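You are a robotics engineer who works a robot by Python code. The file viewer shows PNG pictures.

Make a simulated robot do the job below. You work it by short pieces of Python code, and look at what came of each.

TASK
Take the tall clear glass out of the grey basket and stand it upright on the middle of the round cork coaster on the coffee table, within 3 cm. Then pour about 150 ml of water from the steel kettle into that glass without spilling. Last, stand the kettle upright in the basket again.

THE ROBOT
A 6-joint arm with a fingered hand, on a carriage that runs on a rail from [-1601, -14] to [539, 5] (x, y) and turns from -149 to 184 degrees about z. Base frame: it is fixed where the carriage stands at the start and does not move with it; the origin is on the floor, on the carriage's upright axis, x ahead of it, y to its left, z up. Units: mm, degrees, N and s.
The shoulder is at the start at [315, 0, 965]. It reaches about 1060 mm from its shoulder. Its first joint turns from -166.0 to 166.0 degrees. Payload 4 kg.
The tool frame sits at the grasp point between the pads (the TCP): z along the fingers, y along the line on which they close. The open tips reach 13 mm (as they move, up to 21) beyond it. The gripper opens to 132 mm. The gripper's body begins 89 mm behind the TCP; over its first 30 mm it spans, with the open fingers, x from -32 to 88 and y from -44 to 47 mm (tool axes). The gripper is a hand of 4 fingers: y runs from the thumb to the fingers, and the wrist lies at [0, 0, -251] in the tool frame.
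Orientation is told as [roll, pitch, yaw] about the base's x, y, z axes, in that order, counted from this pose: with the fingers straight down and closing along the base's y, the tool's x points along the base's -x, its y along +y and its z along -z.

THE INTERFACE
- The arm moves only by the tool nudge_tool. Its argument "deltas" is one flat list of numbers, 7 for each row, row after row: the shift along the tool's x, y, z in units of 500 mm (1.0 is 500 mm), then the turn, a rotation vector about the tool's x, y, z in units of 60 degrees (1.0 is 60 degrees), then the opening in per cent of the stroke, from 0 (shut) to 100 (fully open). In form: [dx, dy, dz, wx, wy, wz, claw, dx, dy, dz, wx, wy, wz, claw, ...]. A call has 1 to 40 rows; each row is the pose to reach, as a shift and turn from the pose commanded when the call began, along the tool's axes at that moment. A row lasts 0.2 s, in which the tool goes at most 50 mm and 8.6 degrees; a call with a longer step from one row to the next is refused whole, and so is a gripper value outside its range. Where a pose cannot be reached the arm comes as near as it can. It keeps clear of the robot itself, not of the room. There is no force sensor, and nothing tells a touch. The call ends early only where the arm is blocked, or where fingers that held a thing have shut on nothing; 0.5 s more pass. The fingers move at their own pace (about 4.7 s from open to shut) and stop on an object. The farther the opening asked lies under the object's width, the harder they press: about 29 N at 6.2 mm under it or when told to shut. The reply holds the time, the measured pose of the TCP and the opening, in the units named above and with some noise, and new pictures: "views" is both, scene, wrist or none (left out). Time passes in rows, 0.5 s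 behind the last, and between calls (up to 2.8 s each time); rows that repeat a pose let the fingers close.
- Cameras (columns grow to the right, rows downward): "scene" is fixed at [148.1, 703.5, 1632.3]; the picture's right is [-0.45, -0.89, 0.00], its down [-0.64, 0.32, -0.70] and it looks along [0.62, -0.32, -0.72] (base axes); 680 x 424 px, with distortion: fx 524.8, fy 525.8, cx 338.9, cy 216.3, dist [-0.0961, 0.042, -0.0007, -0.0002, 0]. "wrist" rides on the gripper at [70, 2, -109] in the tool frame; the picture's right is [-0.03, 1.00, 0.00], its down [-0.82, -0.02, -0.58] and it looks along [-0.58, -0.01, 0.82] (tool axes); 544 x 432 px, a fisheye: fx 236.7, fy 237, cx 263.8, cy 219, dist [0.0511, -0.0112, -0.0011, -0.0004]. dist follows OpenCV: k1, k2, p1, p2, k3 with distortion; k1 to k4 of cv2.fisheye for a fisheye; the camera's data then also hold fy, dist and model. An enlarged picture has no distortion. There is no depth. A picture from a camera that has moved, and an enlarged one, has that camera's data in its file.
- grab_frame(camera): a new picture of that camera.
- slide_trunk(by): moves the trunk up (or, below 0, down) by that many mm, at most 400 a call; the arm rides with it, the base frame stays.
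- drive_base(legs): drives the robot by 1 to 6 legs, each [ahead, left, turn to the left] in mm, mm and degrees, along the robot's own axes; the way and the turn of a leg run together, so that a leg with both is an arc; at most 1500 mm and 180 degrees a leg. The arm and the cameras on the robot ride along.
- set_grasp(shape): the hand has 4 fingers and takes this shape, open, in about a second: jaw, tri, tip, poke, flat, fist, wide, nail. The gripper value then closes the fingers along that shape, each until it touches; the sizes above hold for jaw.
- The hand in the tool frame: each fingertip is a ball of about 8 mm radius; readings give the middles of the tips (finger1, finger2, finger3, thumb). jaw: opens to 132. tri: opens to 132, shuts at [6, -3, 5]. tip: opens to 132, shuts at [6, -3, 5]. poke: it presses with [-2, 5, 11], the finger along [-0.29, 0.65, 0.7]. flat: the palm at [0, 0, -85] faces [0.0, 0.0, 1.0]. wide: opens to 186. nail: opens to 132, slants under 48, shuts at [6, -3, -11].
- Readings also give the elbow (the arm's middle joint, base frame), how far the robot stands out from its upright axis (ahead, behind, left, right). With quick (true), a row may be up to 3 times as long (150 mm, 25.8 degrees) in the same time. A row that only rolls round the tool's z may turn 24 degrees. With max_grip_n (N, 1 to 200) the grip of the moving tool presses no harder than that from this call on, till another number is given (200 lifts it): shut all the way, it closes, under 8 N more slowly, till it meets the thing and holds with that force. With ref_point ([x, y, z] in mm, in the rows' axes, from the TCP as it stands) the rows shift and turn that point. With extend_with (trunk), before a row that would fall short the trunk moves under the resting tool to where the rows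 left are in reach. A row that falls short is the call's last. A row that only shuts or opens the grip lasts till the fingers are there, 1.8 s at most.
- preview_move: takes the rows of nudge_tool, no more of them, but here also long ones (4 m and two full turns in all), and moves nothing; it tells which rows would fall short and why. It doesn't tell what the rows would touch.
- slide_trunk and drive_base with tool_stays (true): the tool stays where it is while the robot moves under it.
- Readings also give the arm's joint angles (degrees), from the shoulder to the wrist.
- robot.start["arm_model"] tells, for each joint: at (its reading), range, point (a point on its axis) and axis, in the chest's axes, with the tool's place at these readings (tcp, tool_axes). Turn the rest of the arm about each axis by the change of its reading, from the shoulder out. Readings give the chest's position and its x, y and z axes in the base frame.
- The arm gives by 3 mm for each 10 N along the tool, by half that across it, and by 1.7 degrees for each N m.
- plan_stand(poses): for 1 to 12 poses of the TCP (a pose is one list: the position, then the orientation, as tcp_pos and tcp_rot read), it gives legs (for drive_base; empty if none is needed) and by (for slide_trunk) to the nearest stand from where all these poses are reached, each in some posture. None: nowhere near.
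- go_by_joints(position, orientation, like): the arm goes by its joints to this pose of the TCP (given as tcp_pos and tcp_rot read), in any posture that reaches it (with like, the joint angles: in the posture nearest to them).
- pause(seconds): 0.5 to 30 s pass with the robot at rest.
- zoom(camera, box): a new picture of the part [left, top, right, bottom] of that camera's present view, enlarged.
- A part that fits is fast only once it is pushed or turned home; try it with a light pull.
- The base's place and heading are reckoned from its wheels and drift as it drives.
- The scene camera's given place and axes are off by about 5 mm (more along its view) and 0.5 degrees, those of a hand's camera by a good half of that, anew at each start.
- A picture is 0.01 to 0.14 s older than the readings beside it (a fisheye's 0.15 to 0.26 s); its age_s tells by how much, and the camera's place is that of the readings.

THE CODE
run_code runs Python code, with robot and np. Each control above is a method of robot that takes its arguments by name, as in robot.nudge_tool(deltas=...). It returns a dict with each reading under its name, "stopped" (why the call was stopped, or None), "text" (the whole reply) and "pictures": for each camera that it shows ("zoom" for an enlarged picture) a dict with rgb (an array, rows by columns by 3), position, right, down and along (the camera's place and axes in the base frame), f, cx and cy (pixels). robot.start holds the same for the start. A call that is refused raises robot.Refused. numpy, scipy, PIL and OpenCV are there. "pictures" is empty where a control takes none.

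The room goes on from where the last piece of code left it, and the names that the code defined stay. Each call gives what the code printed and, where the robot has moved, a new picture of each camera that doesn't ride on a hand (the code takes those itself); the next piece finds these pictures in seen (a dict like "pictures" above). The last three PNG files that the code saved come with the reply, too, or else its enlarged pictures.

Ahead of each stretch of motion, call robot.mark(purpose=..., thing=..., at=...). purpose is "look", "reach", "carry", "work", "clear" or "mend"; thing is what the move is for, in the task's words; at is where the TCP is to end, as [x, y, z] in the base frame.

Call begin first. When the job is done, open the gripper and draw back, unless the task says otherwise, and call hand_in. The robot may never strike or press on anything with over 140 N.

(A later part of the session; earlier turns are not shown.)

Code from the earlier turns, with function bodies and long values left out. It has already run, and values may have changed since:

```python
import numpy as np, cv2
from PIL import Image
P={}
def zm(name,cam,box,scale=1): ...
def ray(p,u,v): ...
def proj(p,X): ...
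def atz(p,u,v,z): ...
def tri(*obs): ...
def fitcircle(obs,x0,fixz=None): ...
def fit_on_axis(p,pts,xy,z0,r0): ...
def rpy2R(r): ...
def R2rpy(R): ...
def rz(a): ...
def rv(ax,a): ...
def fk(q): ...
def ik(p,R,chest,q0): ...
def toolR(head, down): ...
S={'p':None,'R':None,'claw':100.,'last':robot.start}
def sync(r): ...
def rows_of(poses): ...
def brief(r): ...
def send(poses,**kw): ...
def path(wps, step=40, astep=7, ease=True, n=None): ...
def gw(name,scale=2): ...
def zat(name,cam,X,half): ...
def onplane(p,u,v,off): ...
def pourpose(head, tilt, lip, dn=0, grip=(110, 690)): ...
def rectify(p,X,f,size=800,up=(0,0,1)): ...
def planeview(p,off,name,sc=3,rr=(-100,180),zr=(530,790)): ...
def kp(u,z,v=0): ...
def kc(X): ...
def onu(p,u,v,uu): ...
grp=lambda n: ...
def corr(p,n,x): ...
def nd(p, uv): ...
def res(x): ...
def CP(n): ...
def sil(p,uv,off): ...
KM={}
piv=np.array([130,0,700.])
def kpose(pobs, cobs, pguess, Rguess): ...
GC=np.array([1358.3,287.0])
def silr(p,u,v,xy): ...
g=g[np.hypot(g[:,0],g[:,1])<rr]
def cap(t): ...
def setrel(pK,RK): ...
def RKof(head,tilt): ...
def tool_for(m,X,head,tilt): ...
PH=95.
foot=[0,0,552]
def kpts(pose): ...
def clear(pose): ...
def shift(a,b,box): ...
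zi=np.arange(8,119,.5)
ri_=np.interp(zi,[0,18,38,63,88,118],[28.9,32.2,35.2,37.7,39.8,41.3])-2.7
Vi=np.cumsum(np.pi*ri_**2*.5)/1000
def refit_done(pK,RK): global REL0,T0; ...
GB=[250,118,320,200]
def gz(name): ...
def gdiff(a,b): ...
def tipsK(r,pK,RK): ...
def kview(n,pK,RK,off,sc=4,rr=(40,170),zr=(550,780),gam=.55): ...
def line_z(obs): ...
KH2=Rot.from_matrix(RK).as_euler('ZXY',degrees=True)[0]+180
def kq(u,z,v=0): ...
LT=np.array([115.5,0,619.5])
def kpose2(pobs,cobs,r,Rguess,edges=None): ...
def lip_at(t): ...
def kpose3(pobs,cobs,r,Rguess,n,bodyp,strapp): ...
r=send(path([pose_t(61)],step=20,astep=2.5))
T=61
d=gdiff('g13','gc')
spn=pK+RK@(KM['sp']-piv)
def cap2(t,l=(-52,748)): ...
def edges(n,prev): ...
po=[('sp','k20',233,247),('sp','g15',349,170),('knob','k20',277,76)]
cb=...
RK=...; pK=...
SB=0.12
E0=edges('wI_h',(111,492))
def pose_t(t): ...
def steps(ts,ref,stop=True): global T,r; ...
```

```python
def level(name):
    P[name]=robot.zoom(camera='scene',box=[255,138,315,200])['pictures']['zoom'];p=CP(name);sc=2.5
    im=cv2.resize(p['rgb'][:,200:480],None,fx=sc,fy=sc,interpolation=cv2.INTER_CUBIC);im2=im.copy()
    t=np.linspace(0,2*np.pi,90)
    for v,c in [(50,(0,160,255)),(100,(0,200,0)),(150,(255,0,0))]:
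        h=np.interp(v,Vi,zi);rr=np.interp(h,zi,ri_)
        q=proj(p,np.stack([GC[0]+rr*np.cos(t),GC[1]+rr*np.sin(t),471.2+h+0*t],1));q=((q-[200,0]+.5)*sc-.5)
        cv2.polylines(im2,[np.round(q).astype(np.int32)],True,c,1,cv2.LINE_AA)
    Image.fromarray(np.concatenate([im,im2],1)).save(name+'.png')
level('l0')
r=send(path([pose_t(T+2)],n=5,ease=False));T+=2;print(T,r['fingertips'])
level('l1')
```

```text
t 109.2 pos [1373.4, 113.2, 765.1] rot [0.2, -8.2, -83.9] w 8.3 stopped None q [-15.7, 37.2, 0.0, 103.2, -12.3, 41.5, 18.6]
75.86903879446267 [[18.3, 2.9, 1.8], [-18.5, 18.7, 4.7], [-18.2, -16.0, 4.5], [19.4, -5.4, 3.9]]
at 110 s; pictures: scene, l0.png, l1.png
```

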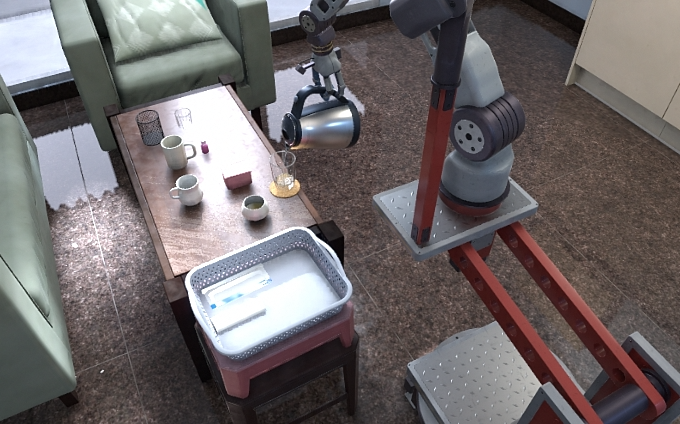

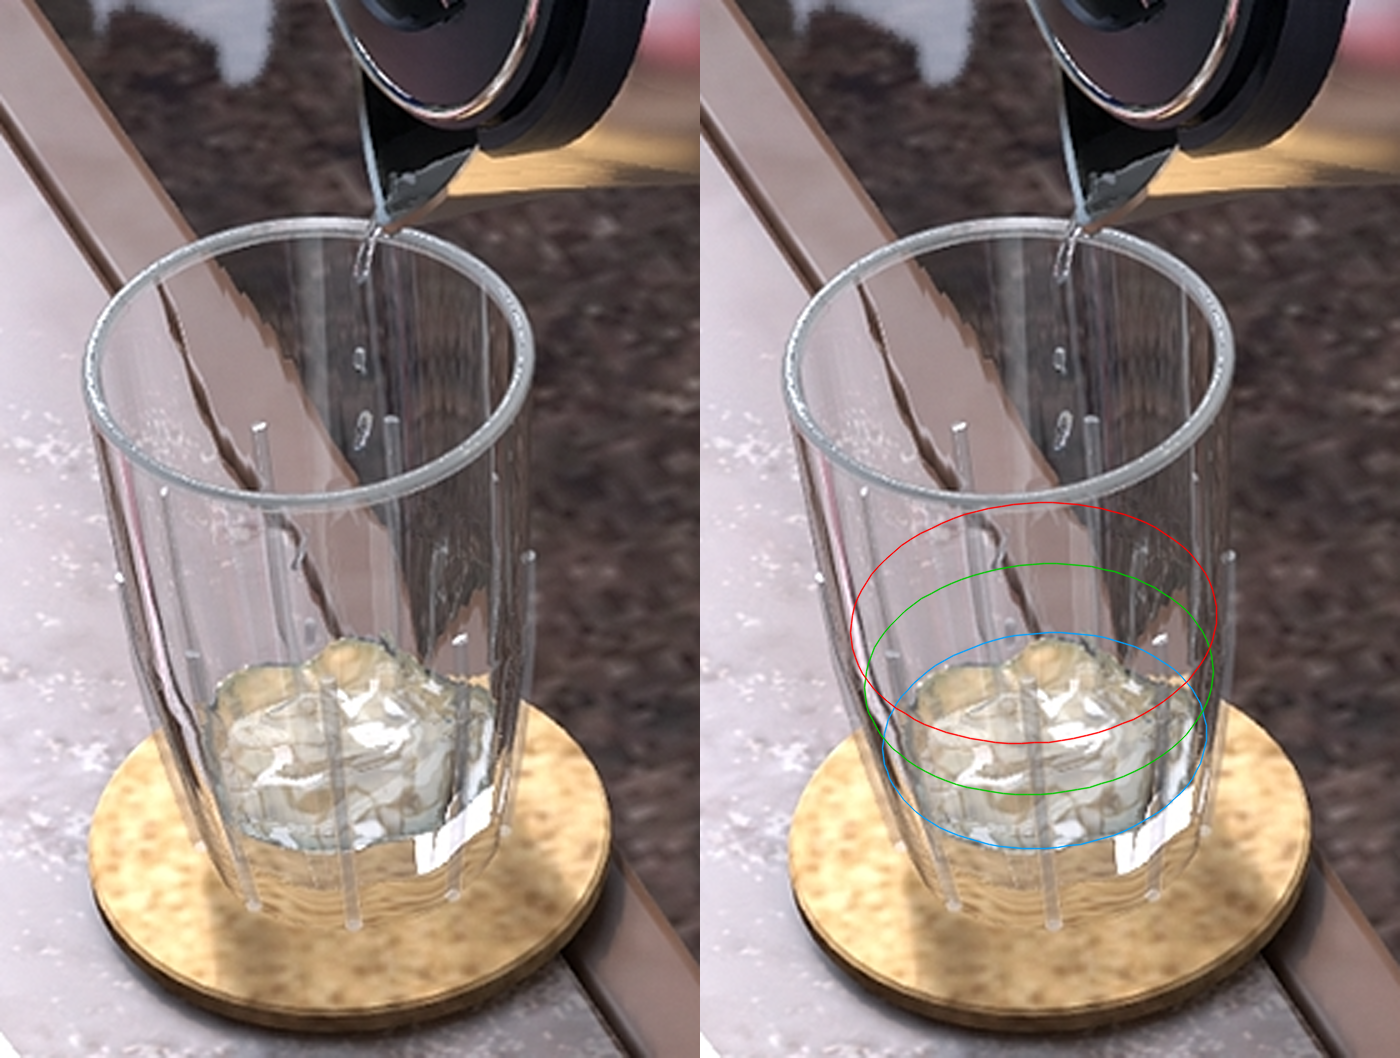

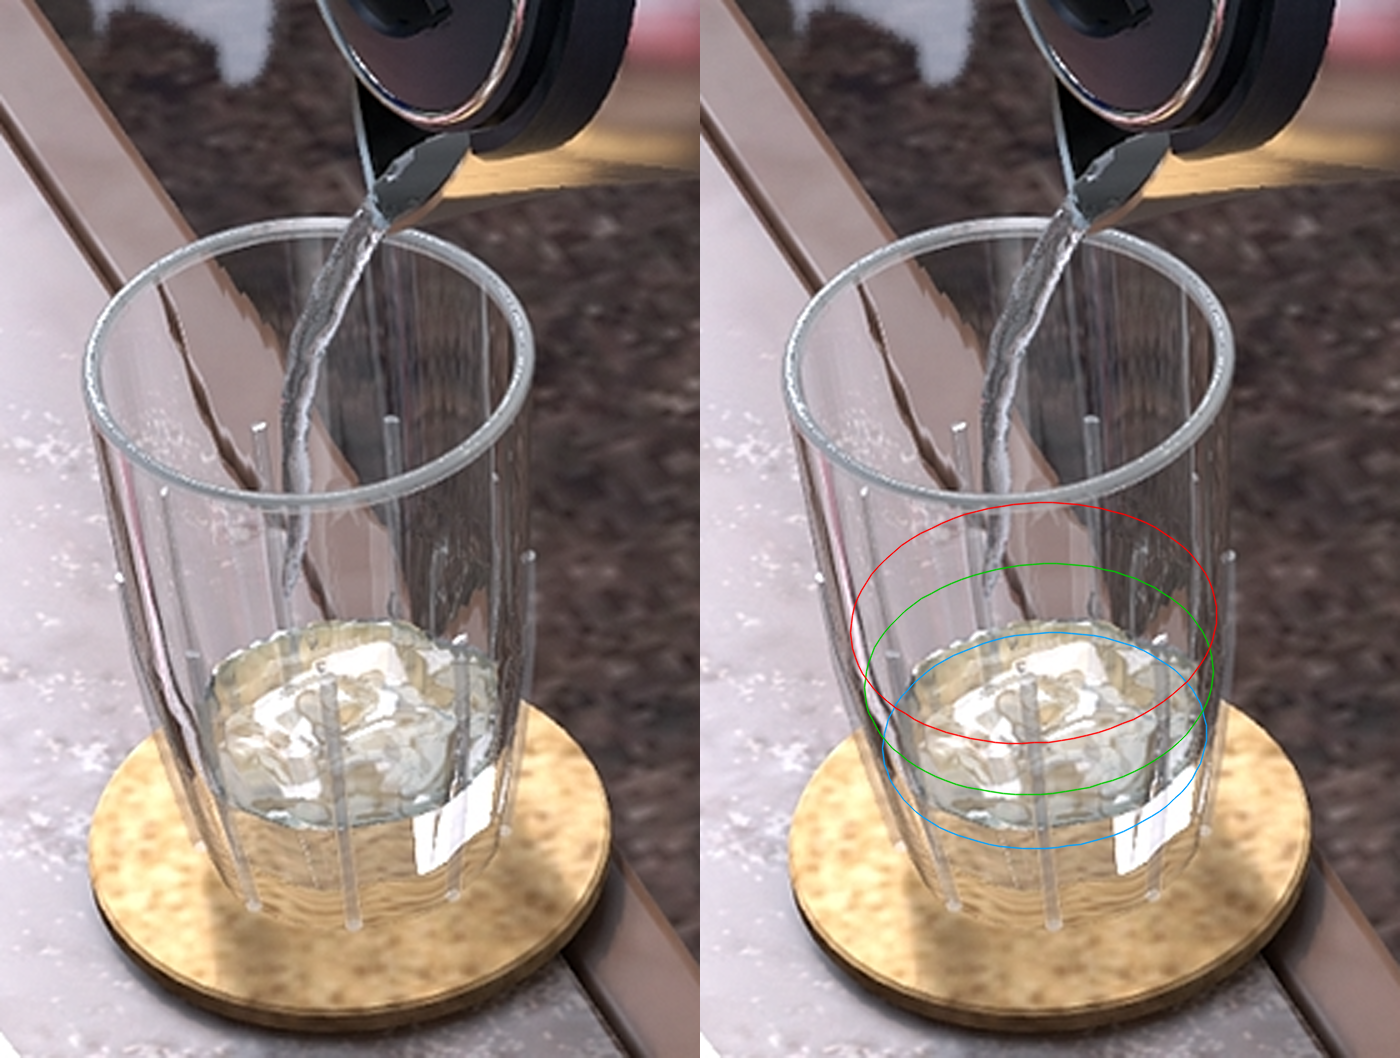

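```python
level('l2')
```

```text
at 113 s; pictures: l2.png
```

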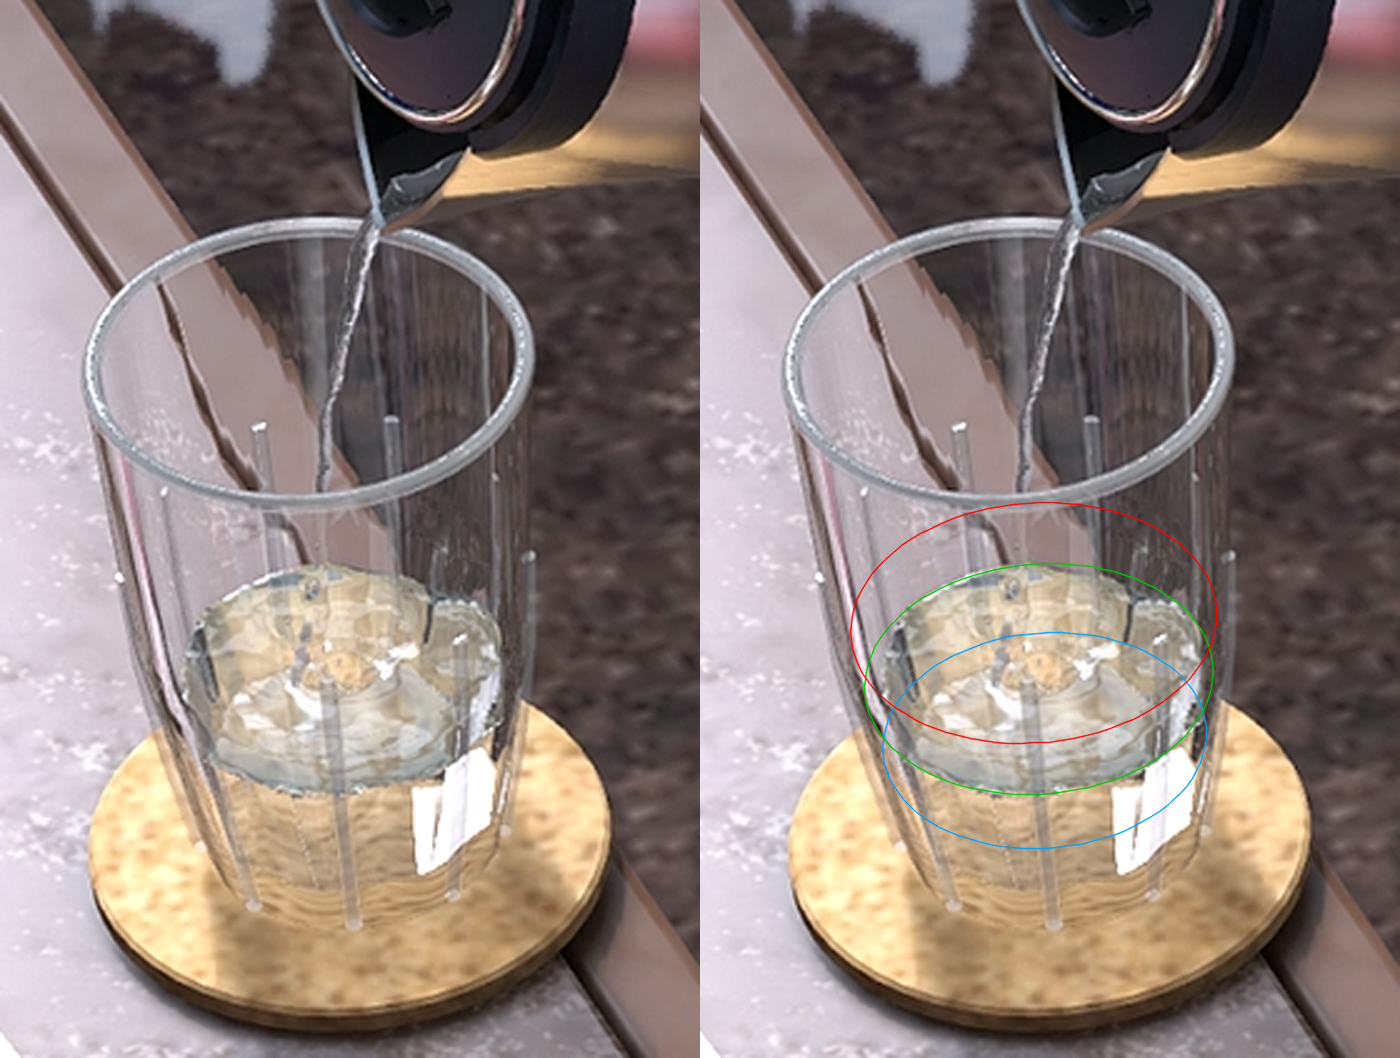

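```python
r=send(path([pose_t(T+1.6)],n=5,ease=False));T+=1.6;print(T,r['fingertips'])
level('l3')
```

```text
t 117.3 pos [1373.4, 117.3, 768.6] rot [0.0, -10.3, -83.9] w 8.0 stopped None q [-16.9, 37.3, 0.0, 102.6, -14.9, 43.0, 21.6]
77.46903879446266 [[18.3, 2.9, 1.8], [-18.5, 18.7, 4.7], [-18.2, -16.0, 4.5], [19.4, -5.4, 3.9]]
at 118 s; pictures: scene, l3.png
```

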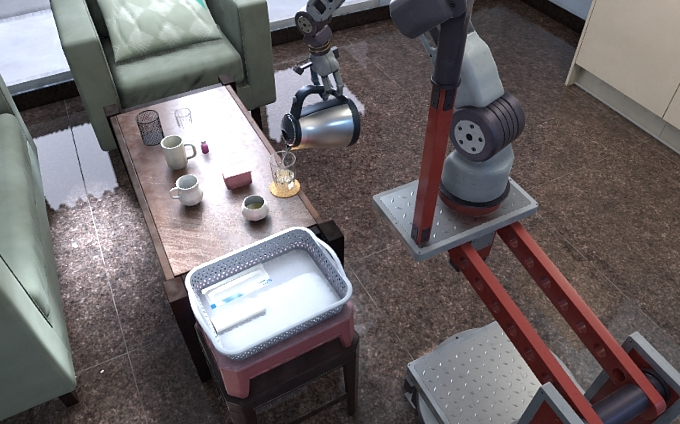

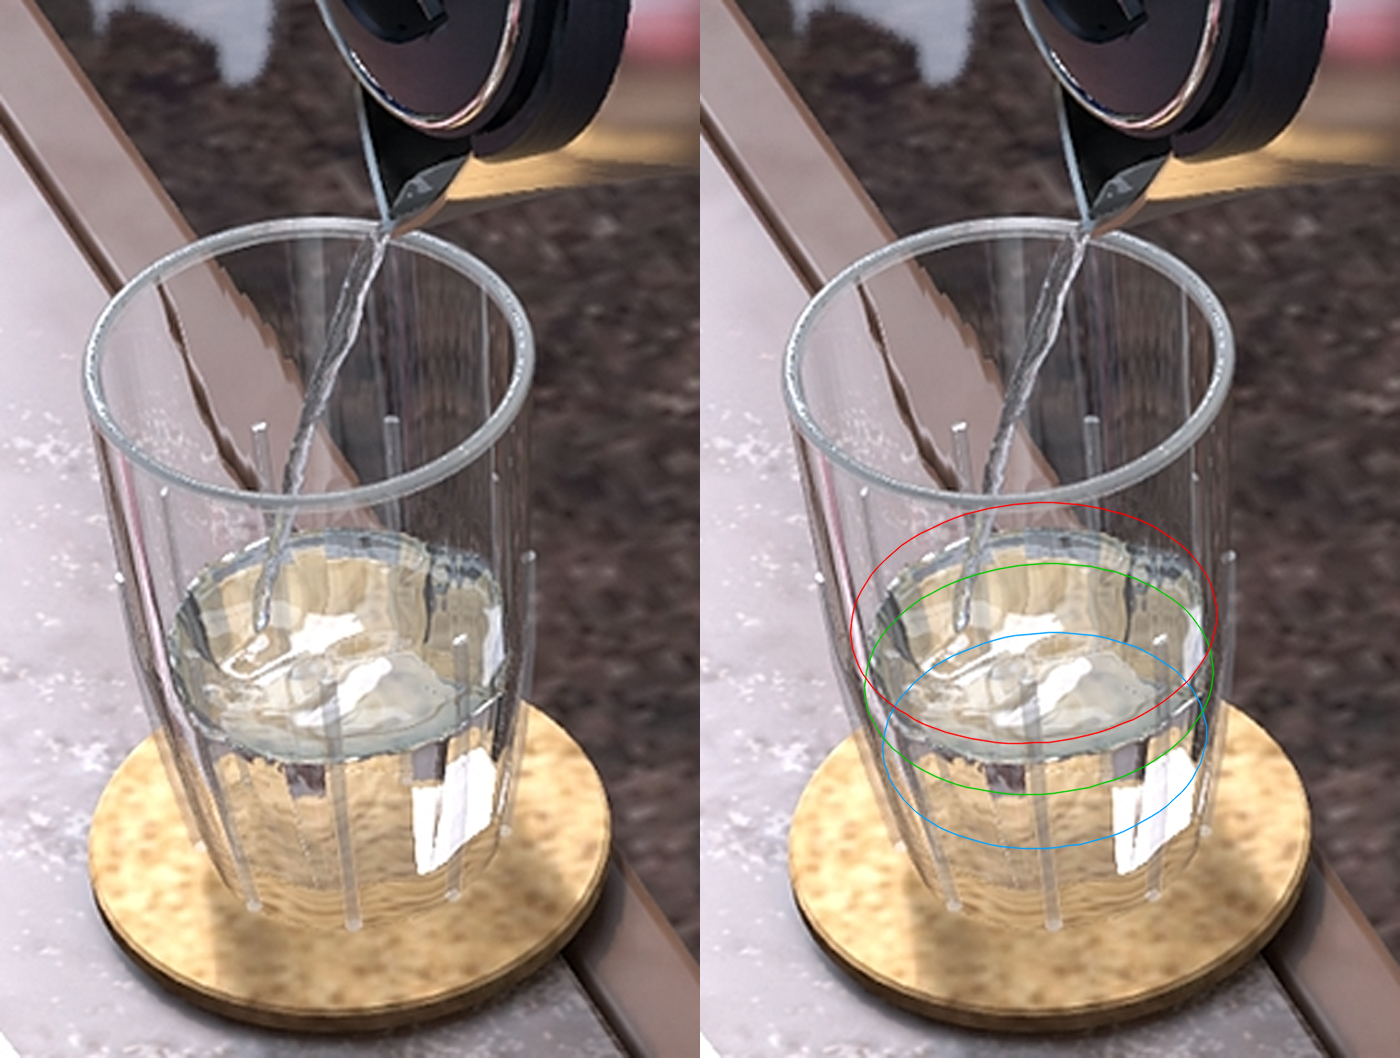

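```python
r=send(path([pose_t(66)],n=7));T=66;print(r['fingertips'])
level('l4')
```

```text
t 122.7 pos [1373.6, 89.2, 742.1] rot [0.3, 2.6, -84.2] w 8.0 stopped None q [-8.3, 38.4, 0.0, 105.4, 4.5, 35.9, -1.6]
[[18.3, 2.9, 1.8], [-18.5, 18.7, 4.7], [-18.2, -16.0, 4.5], [19.4, -5.4, 3.9]]
at 123 s; pictures: scene, l4.png
```

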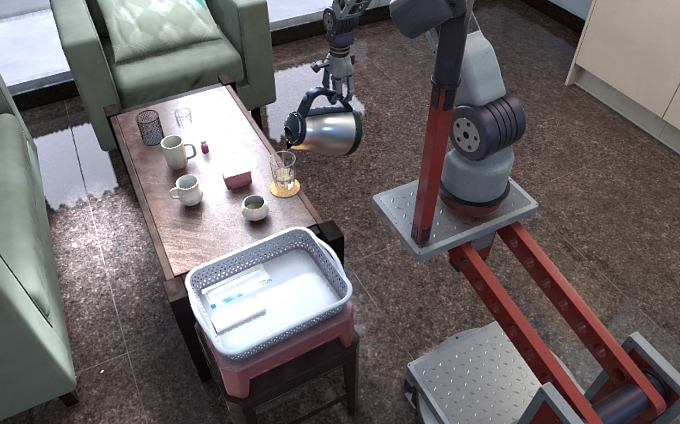

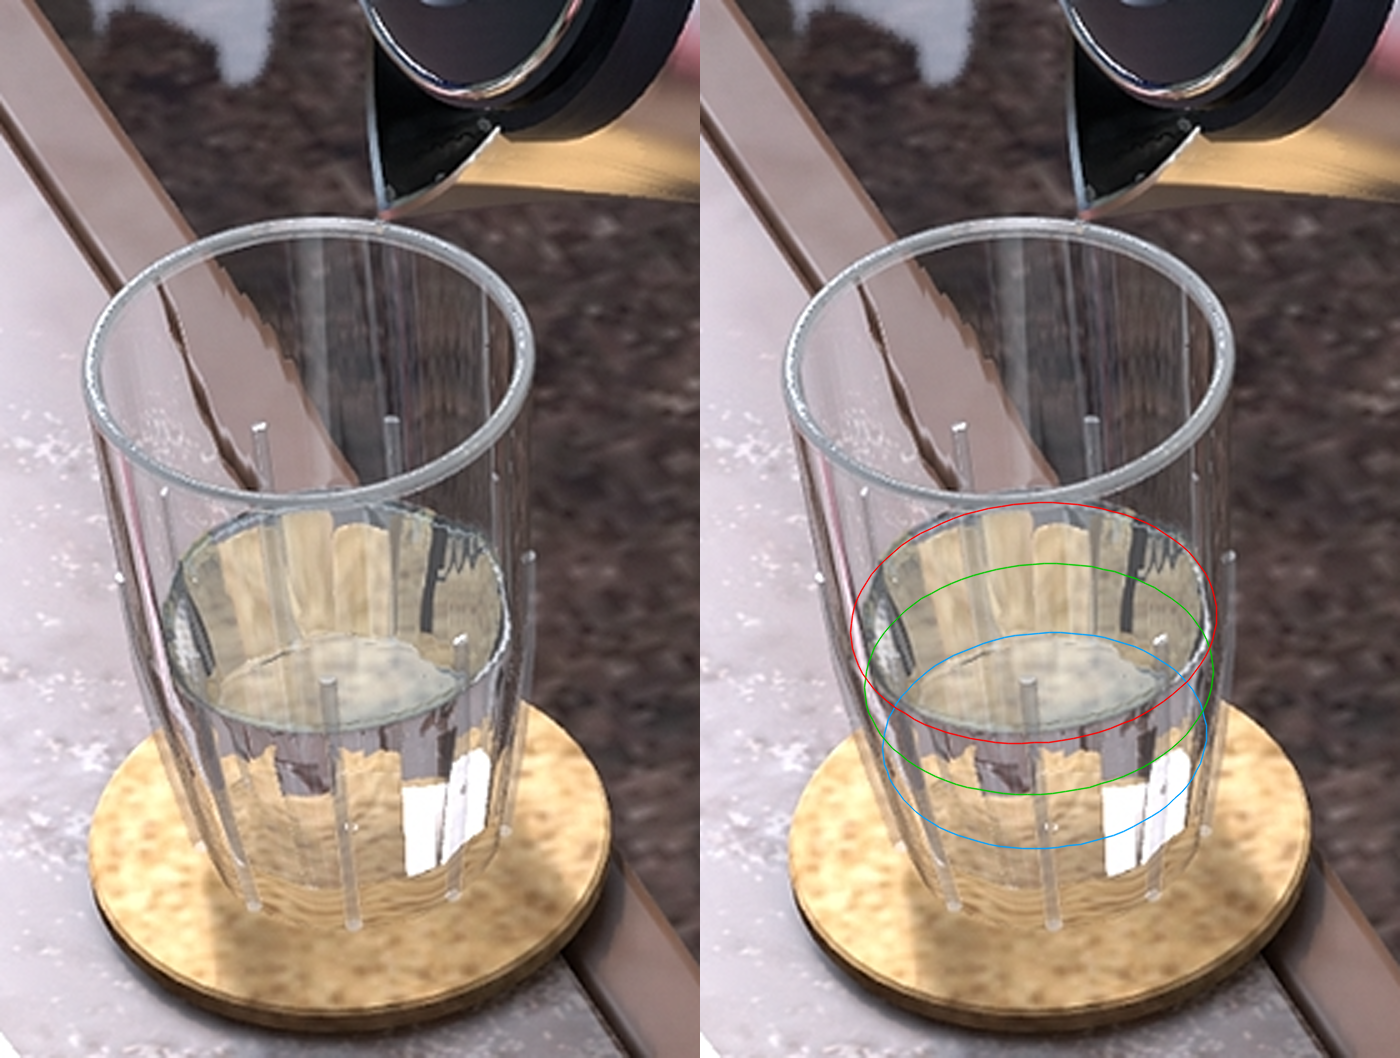

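```python
level('l5');p=CP('l5')
def ro(h): return np.interp(h,[0,18,38,63,88,118],[28.9,32.2,35.2,37.7,39.8,41.3])
def vfront(h,rr):
    t=np.linspace(0,2*np.pi,360);q=proj(p,np.stack([GC[0]+rr*np.cos(t),GC[1]+rr*np.sin(t),471.2+h+0*t],1));return (q[:,1].max()+.5)*2.5-.5,(q[:,1].min()+.5)*2.5-.5
hs=np.arange(-5,80,.25);vs=np.array([vfront(h,ro(h))[0] for h in hs])
f=lambda v: np.interp(-v,-vs,hs)
print('rim',vfront(118.7,40),'coaster',vfront(0,50),'foot',f(930),'floor',f(888)-1.4,'level',f(733)-1.4)
for w in (2.7,3.2,4):
    h=np.arange(f(888)-1.4,f(733)-1.4,.1);print(w,(np.pi*(ro(h)-w)**2*.1).sum()/1000)
zm('g17','scene',[235,130,345,225])
```

```text
rim (np.float64(503.4834018201094), np.float64(223.69572726607583)) coaster (np.float64(1019.1643672652698), np.float64(667.2525518447134)) foot 3.9331518958098206 floor 15.630881567213505 level 59.741626090045784
2.7 144.17104226501561
3.2 139.7370720502394
4 132.78713243769766
g17 4.44 times; it has an f, cx and cy of its own (423, 680, 3) 2331.2 558.5 384.6
at 124 s; pictures: l5.png, g17.png
```

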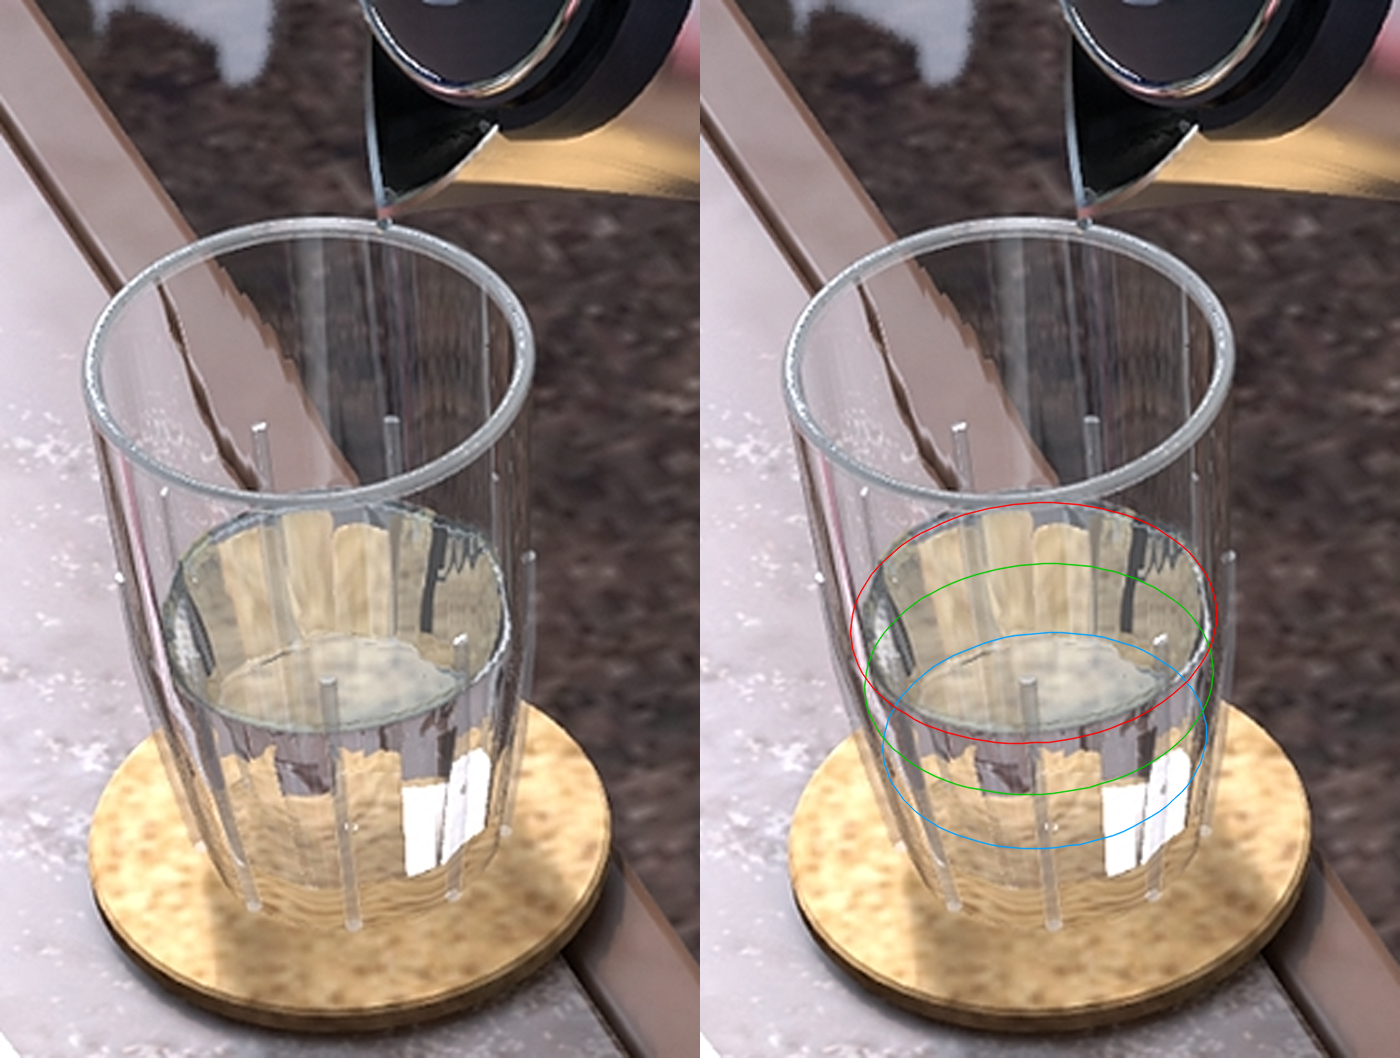

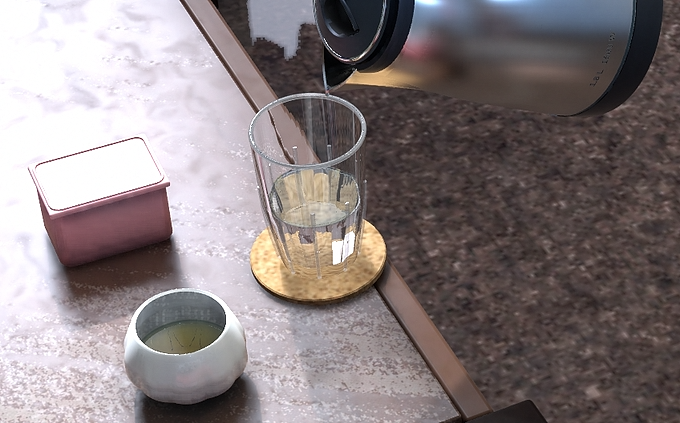

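```python
ts=[66.8,68.4,70.4,72.4,74.1,75.4,76.3,76.9,77.3,77.55,77.7]
r=send([pose_t(t) for t in ts]);T=ts[-1];print(r['fingertips'])
level('l6')
```

```text
t 126.7 pos [1372.3, 119.3, 768.6] rot [0.0, -10.4, -84.1] w 8.3 stopped None q [-17.1, 37.3, 0.0, 102.5, -15.0, 43.2, 22.1]
[[18.3, 2.9, 1.8], [-18.5, 18.7, 4.7], [-18.2, -16.0, 4.5], [19.4, -5.4, 3.9]]
at 127 s; pictures: scene, l6.png
```

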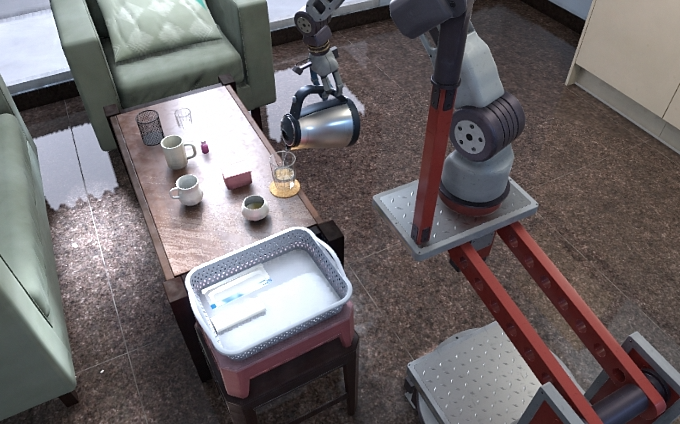

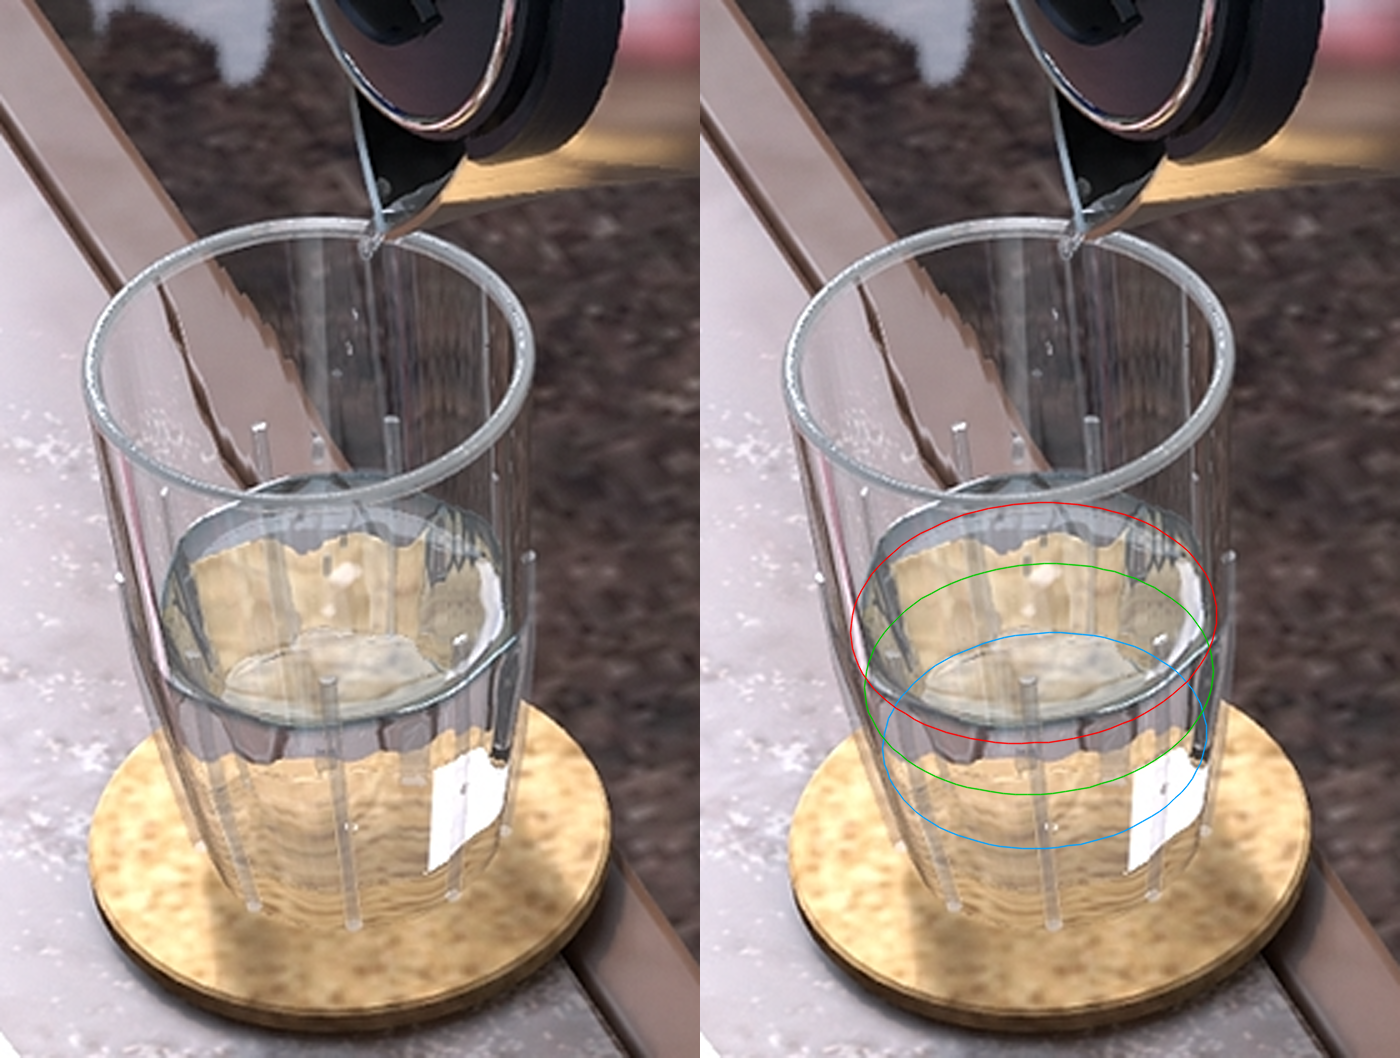

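```python
SB=0.1
def rel_t(t):
    Rs=REL0[1]@rv([0,1,0],SB*(t-T0));S['rel']=(REL0[0]+(REL0[1]-Rs)@(LT-piv),Rs)
def tf(m,X,h,t): rel_t(t);return tool_for(m,X,h,t)
r=send(path([pose_t(68),pose_t(57)],n=10));T=57
level('l7')
wps=[tf(KM['sp'],lip_at(42)+[-30,-18,55],103,42),tf(foot,[1205,175,690],128,27),tf(foot,[985,400,700],KH2-10,12),tf(foot,[888,442,660],KH2,4)]
ps=path(wps,step=30,astep=4.5,n=34);rel_t(35);c=np.array([clear(q) for q in ps]);print(c.min(0))
robot.mark(purpose='carry',thing='steel kettle',at=[float(x) for x in tf(foot,[885,442,552],KH2,0)[0]])
r=send(ps);print(r['fingertips'])
zm('wK_h','wrist',[175,100,355,280]);zat('k22','scene',[900,440,770],72)
```

```text
t 132.6 pos [1375.8, 72.2, 719.7] rot [0.1, 12.3, -83.9] w 8.3 stopped None q [-2.2, 41.4, 0.0, 105.2, 21.3, 36.0, -21.8]
[16.67 82.51 72.07 34.81]
t 140.2 pos [991.6, 422.3, 756.2] rot [3.1, 70.7, -7.5] w 8.7 stopped None q [-43.9, 55.1, 0.0, 103.6, 50.6, 83.8, -73.8]
[[18.3, 2.9, 1.8], [-18.3, 18.7, 4.1], [-17.6, -16.1, 2.7], [19.1, -7.1, 4.7]]
wK_h 2.67 times; it has an f, cx and cy of its own (544, 544, 3) 632.6 267.8 365.0
k22 2.93 times; it has an f, cx and cy of its own (423, 680, 3) 1535.2 481.2 162.1
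at 140 s; pictures: scene, l7.png, wK_h.png, k22.png
```

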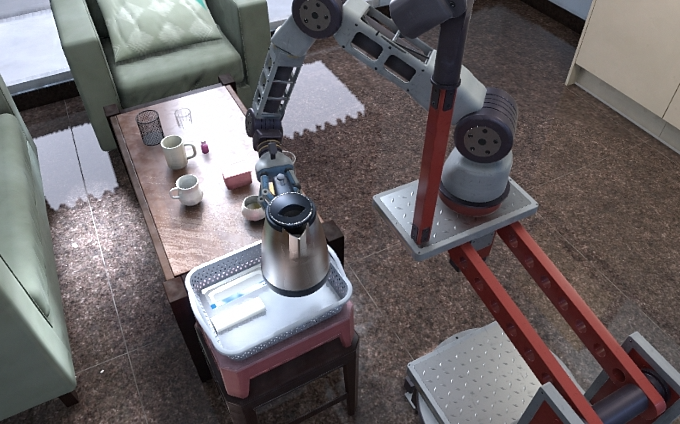

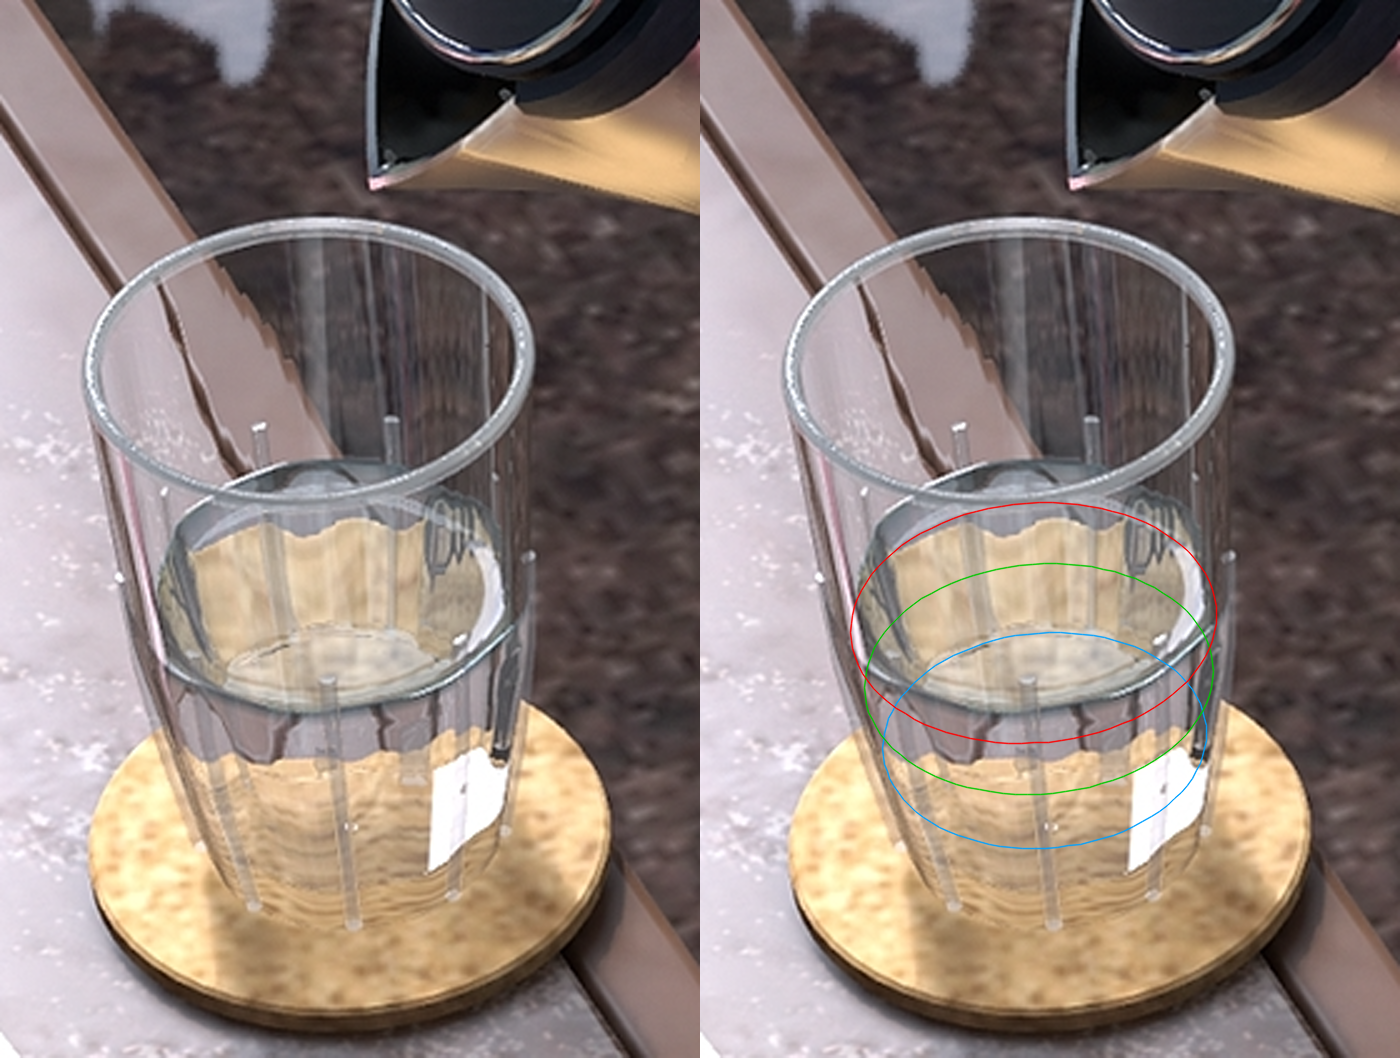

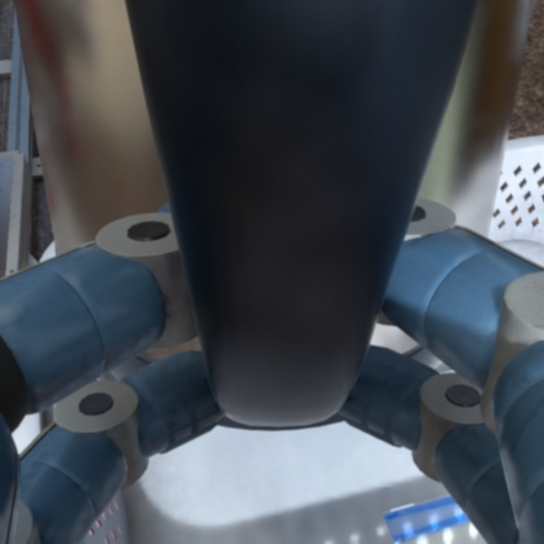

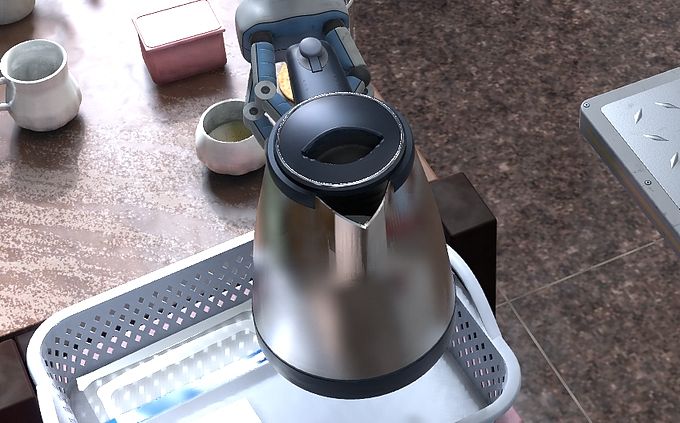

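```python
po=[('sp','k22',365,228),('knob','k22',310,47)]
cb=[('lid','k22',[(277,142),(290,110),(339,93),(382,104),(402,136),(386,167),(339,185),(296,172)]),('ring','k22',[(253,312),(274,356),(343,380),(412,362),(453,305)])]
pK,RK=kpose3(po,cb,r,RKof(KH2,3),'wK_h',[(19,531,10),(32,516,100),(50,497,200)],[(127,475,10),(147,446,100),(166,416,200)])
ft=pK+RK@(np.array(foot)-piv);print(ft)
assert np.linalg.norm(ft[:2]-[888,442])<12
setrel(pK,RK)
FX=np.array([885,442,552.]);fe=[-78,0,552];FE=FX+RKof(KH2,0)@np.array([-78,0,0])
a=tool_for(fe,FE+[0,0,60],KH2,4);b=tool_for(fe,FE+[0,0,14],KH2,4);c_=tool_for(fe,FE,KH2,4)
# last bit: the rear comes down while the hook's play takes up the turn
end=c_[0]+(RKof(KH2,0)-RKof(KH2,4))@(LT-np.array(fe))
ps=path([a,b],step=20,astep=2)+[(b[0]+(c_[0]-b[0])*s_,c_[1],0) for s_ in (.4,.72,1)]+[(c_[0]+(end-c_[0])*s_,c_[1],0) for s_ in (.25,.5,.72,.9,1.03)]
r=send(ps);print(r['fingertips'],S['p'],R2rpy(S['R']))
gw('wL');zm('wL_h','wrist',[175,100,355,280]);zm('k23','scene',[240,180,340,325])
```

```text
kettle pivot [1005.35  421.7   817.86] head 169.4 roll -0.5 tilt 2.6 spout [799.14 460.89 864.63] cost 7.1
[883.98 443.14 664.19]
t 144.0 pos [994.9, 418.5, 638.3] rot [4.2, 70.0, -6.9] w 9.4 stopped None q [-43.4, 69.1, 0.0, 96.5, 51.3, 78.7, -79.7]
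[[18.3, 2.9, 1.8], [-18.3, 18.7, 4.1], [-17.5, -16.1, 4.8], [19.3, -6.2, 3.1]] [994.65 419.02 638.06] [ 3.8  69.36 -7.24]
wL_h 2.67 times; it has an f, cx and cy of its own (544, 544, 3) 632.6 267.8 365.0
k23 2.91 times; it has an f, cx and cy of its own (423, 680, 3) 1525.3 483.0 105.5
at 144 s; pictures: scene, wL.png, wL_h.png, k23.png
```

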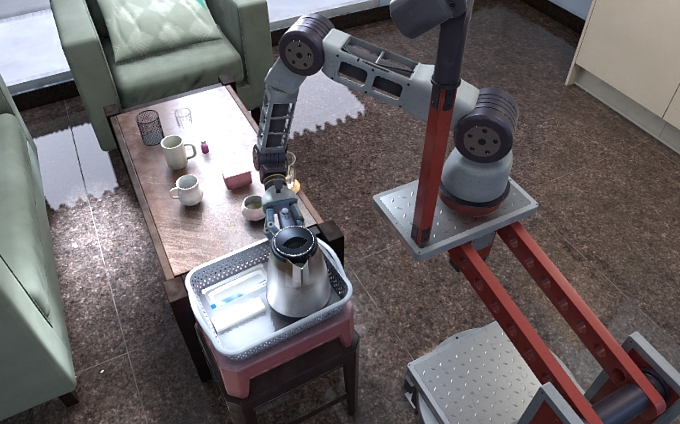

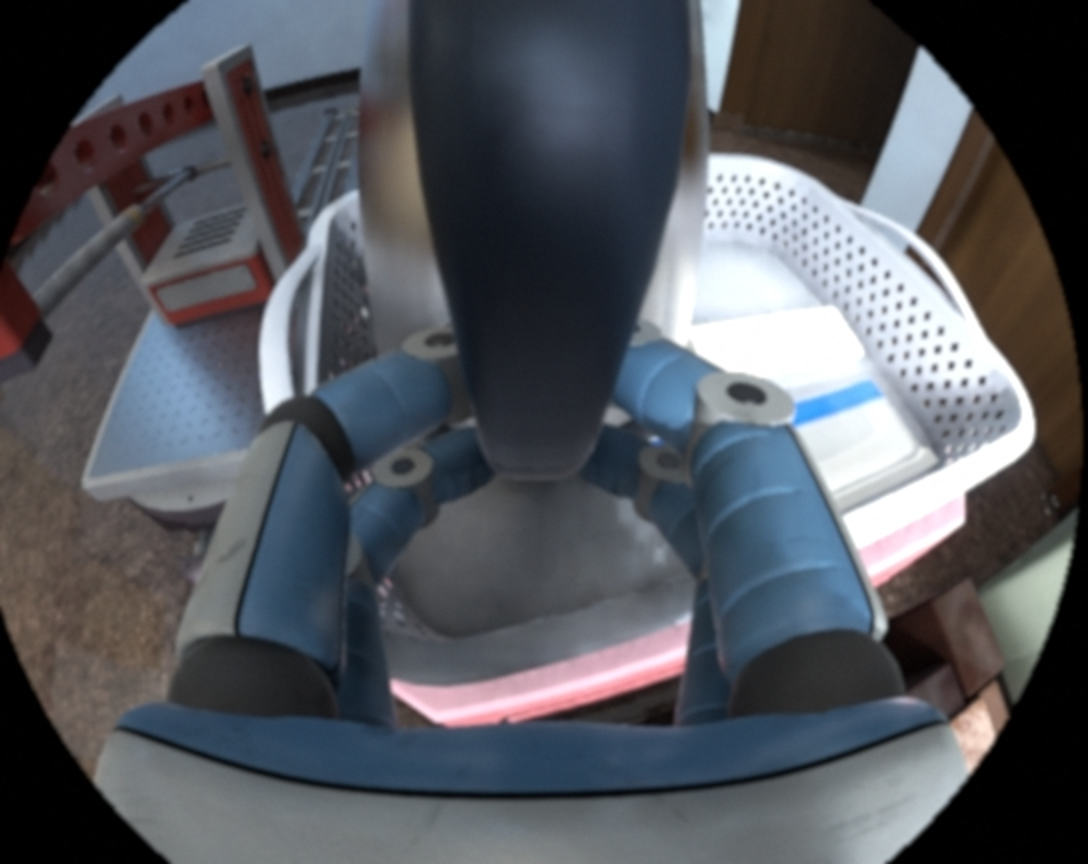

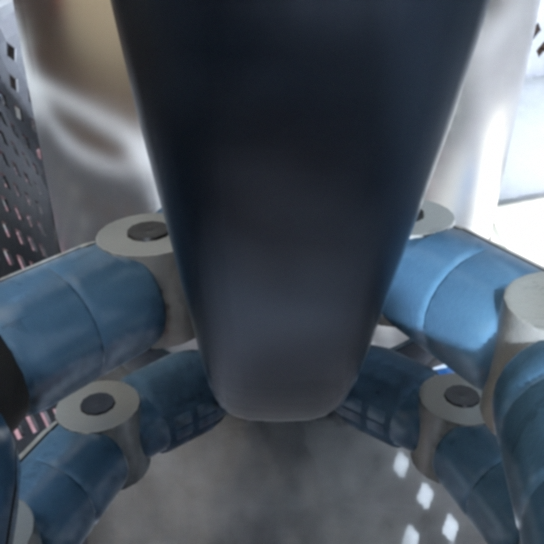

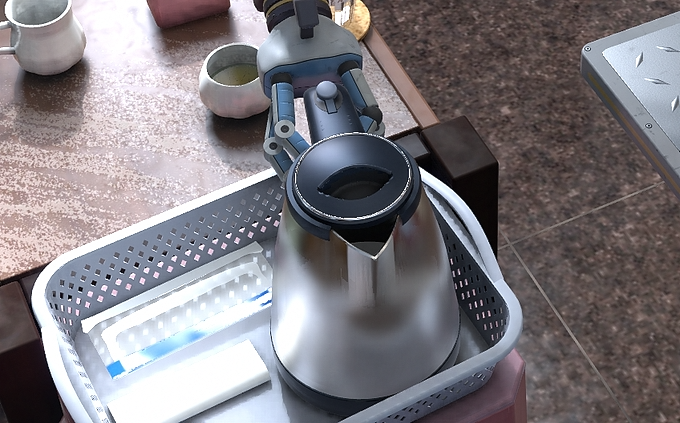

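```python
p0,R0_=S['p'].copy(),S['R'].copy();bk=RKof(KH2,0)[:,0]
pe=p0+bk*150+[0,0,150]
robot.mark(purpose='clear',thing='steel kettle',at=[float(x) for x in pe])
r=send([(p0-[0,0,1.5],R0_,0),(p0-[0,0,1.5],R0_,25),(p0-[0,0,1.5],R0_,46)]);print(r['fingertips'])
assert r['gripper_width']>52
r=send(path([(p0+bk*55+[0,0,35],R0_,52),(pe,toolR(KH2,30),100)],step=22)+[(pe,toolR(KH2,30),100)])
gw('wM');zm('k24','scene',[170,130,370,380]);level('l8')
```

```text
t 146.5 pos [994.1, 419.6, 637.8] rot [3.7, 69.6, -7.6] w 61.1 stopped None q [-43.5, 69.1, 0.0, 96.6, 51.3, 78.3, -79.5]
[[18.6, 37.9, 5.9], [-17.8, 41.3, 5.8], [-18.4, -38.8, 5.2], [19.3, -37.6, 4.7]]
t 150.2 pos [1141.0, 391.0, 787.2] rot [0.0, 60.2, -10.9] w 124.4 stopped None q [-33.9, 53.8, 0.0, 87.7, 37.3, 89.8, -64.2]
k24 1.67 times; it has an f, cx and cy of its own (423, 680, 3) 876.0 457.2 145.4
at 150 s; pictures: scene, wM.png, k24.png, l8.png
```

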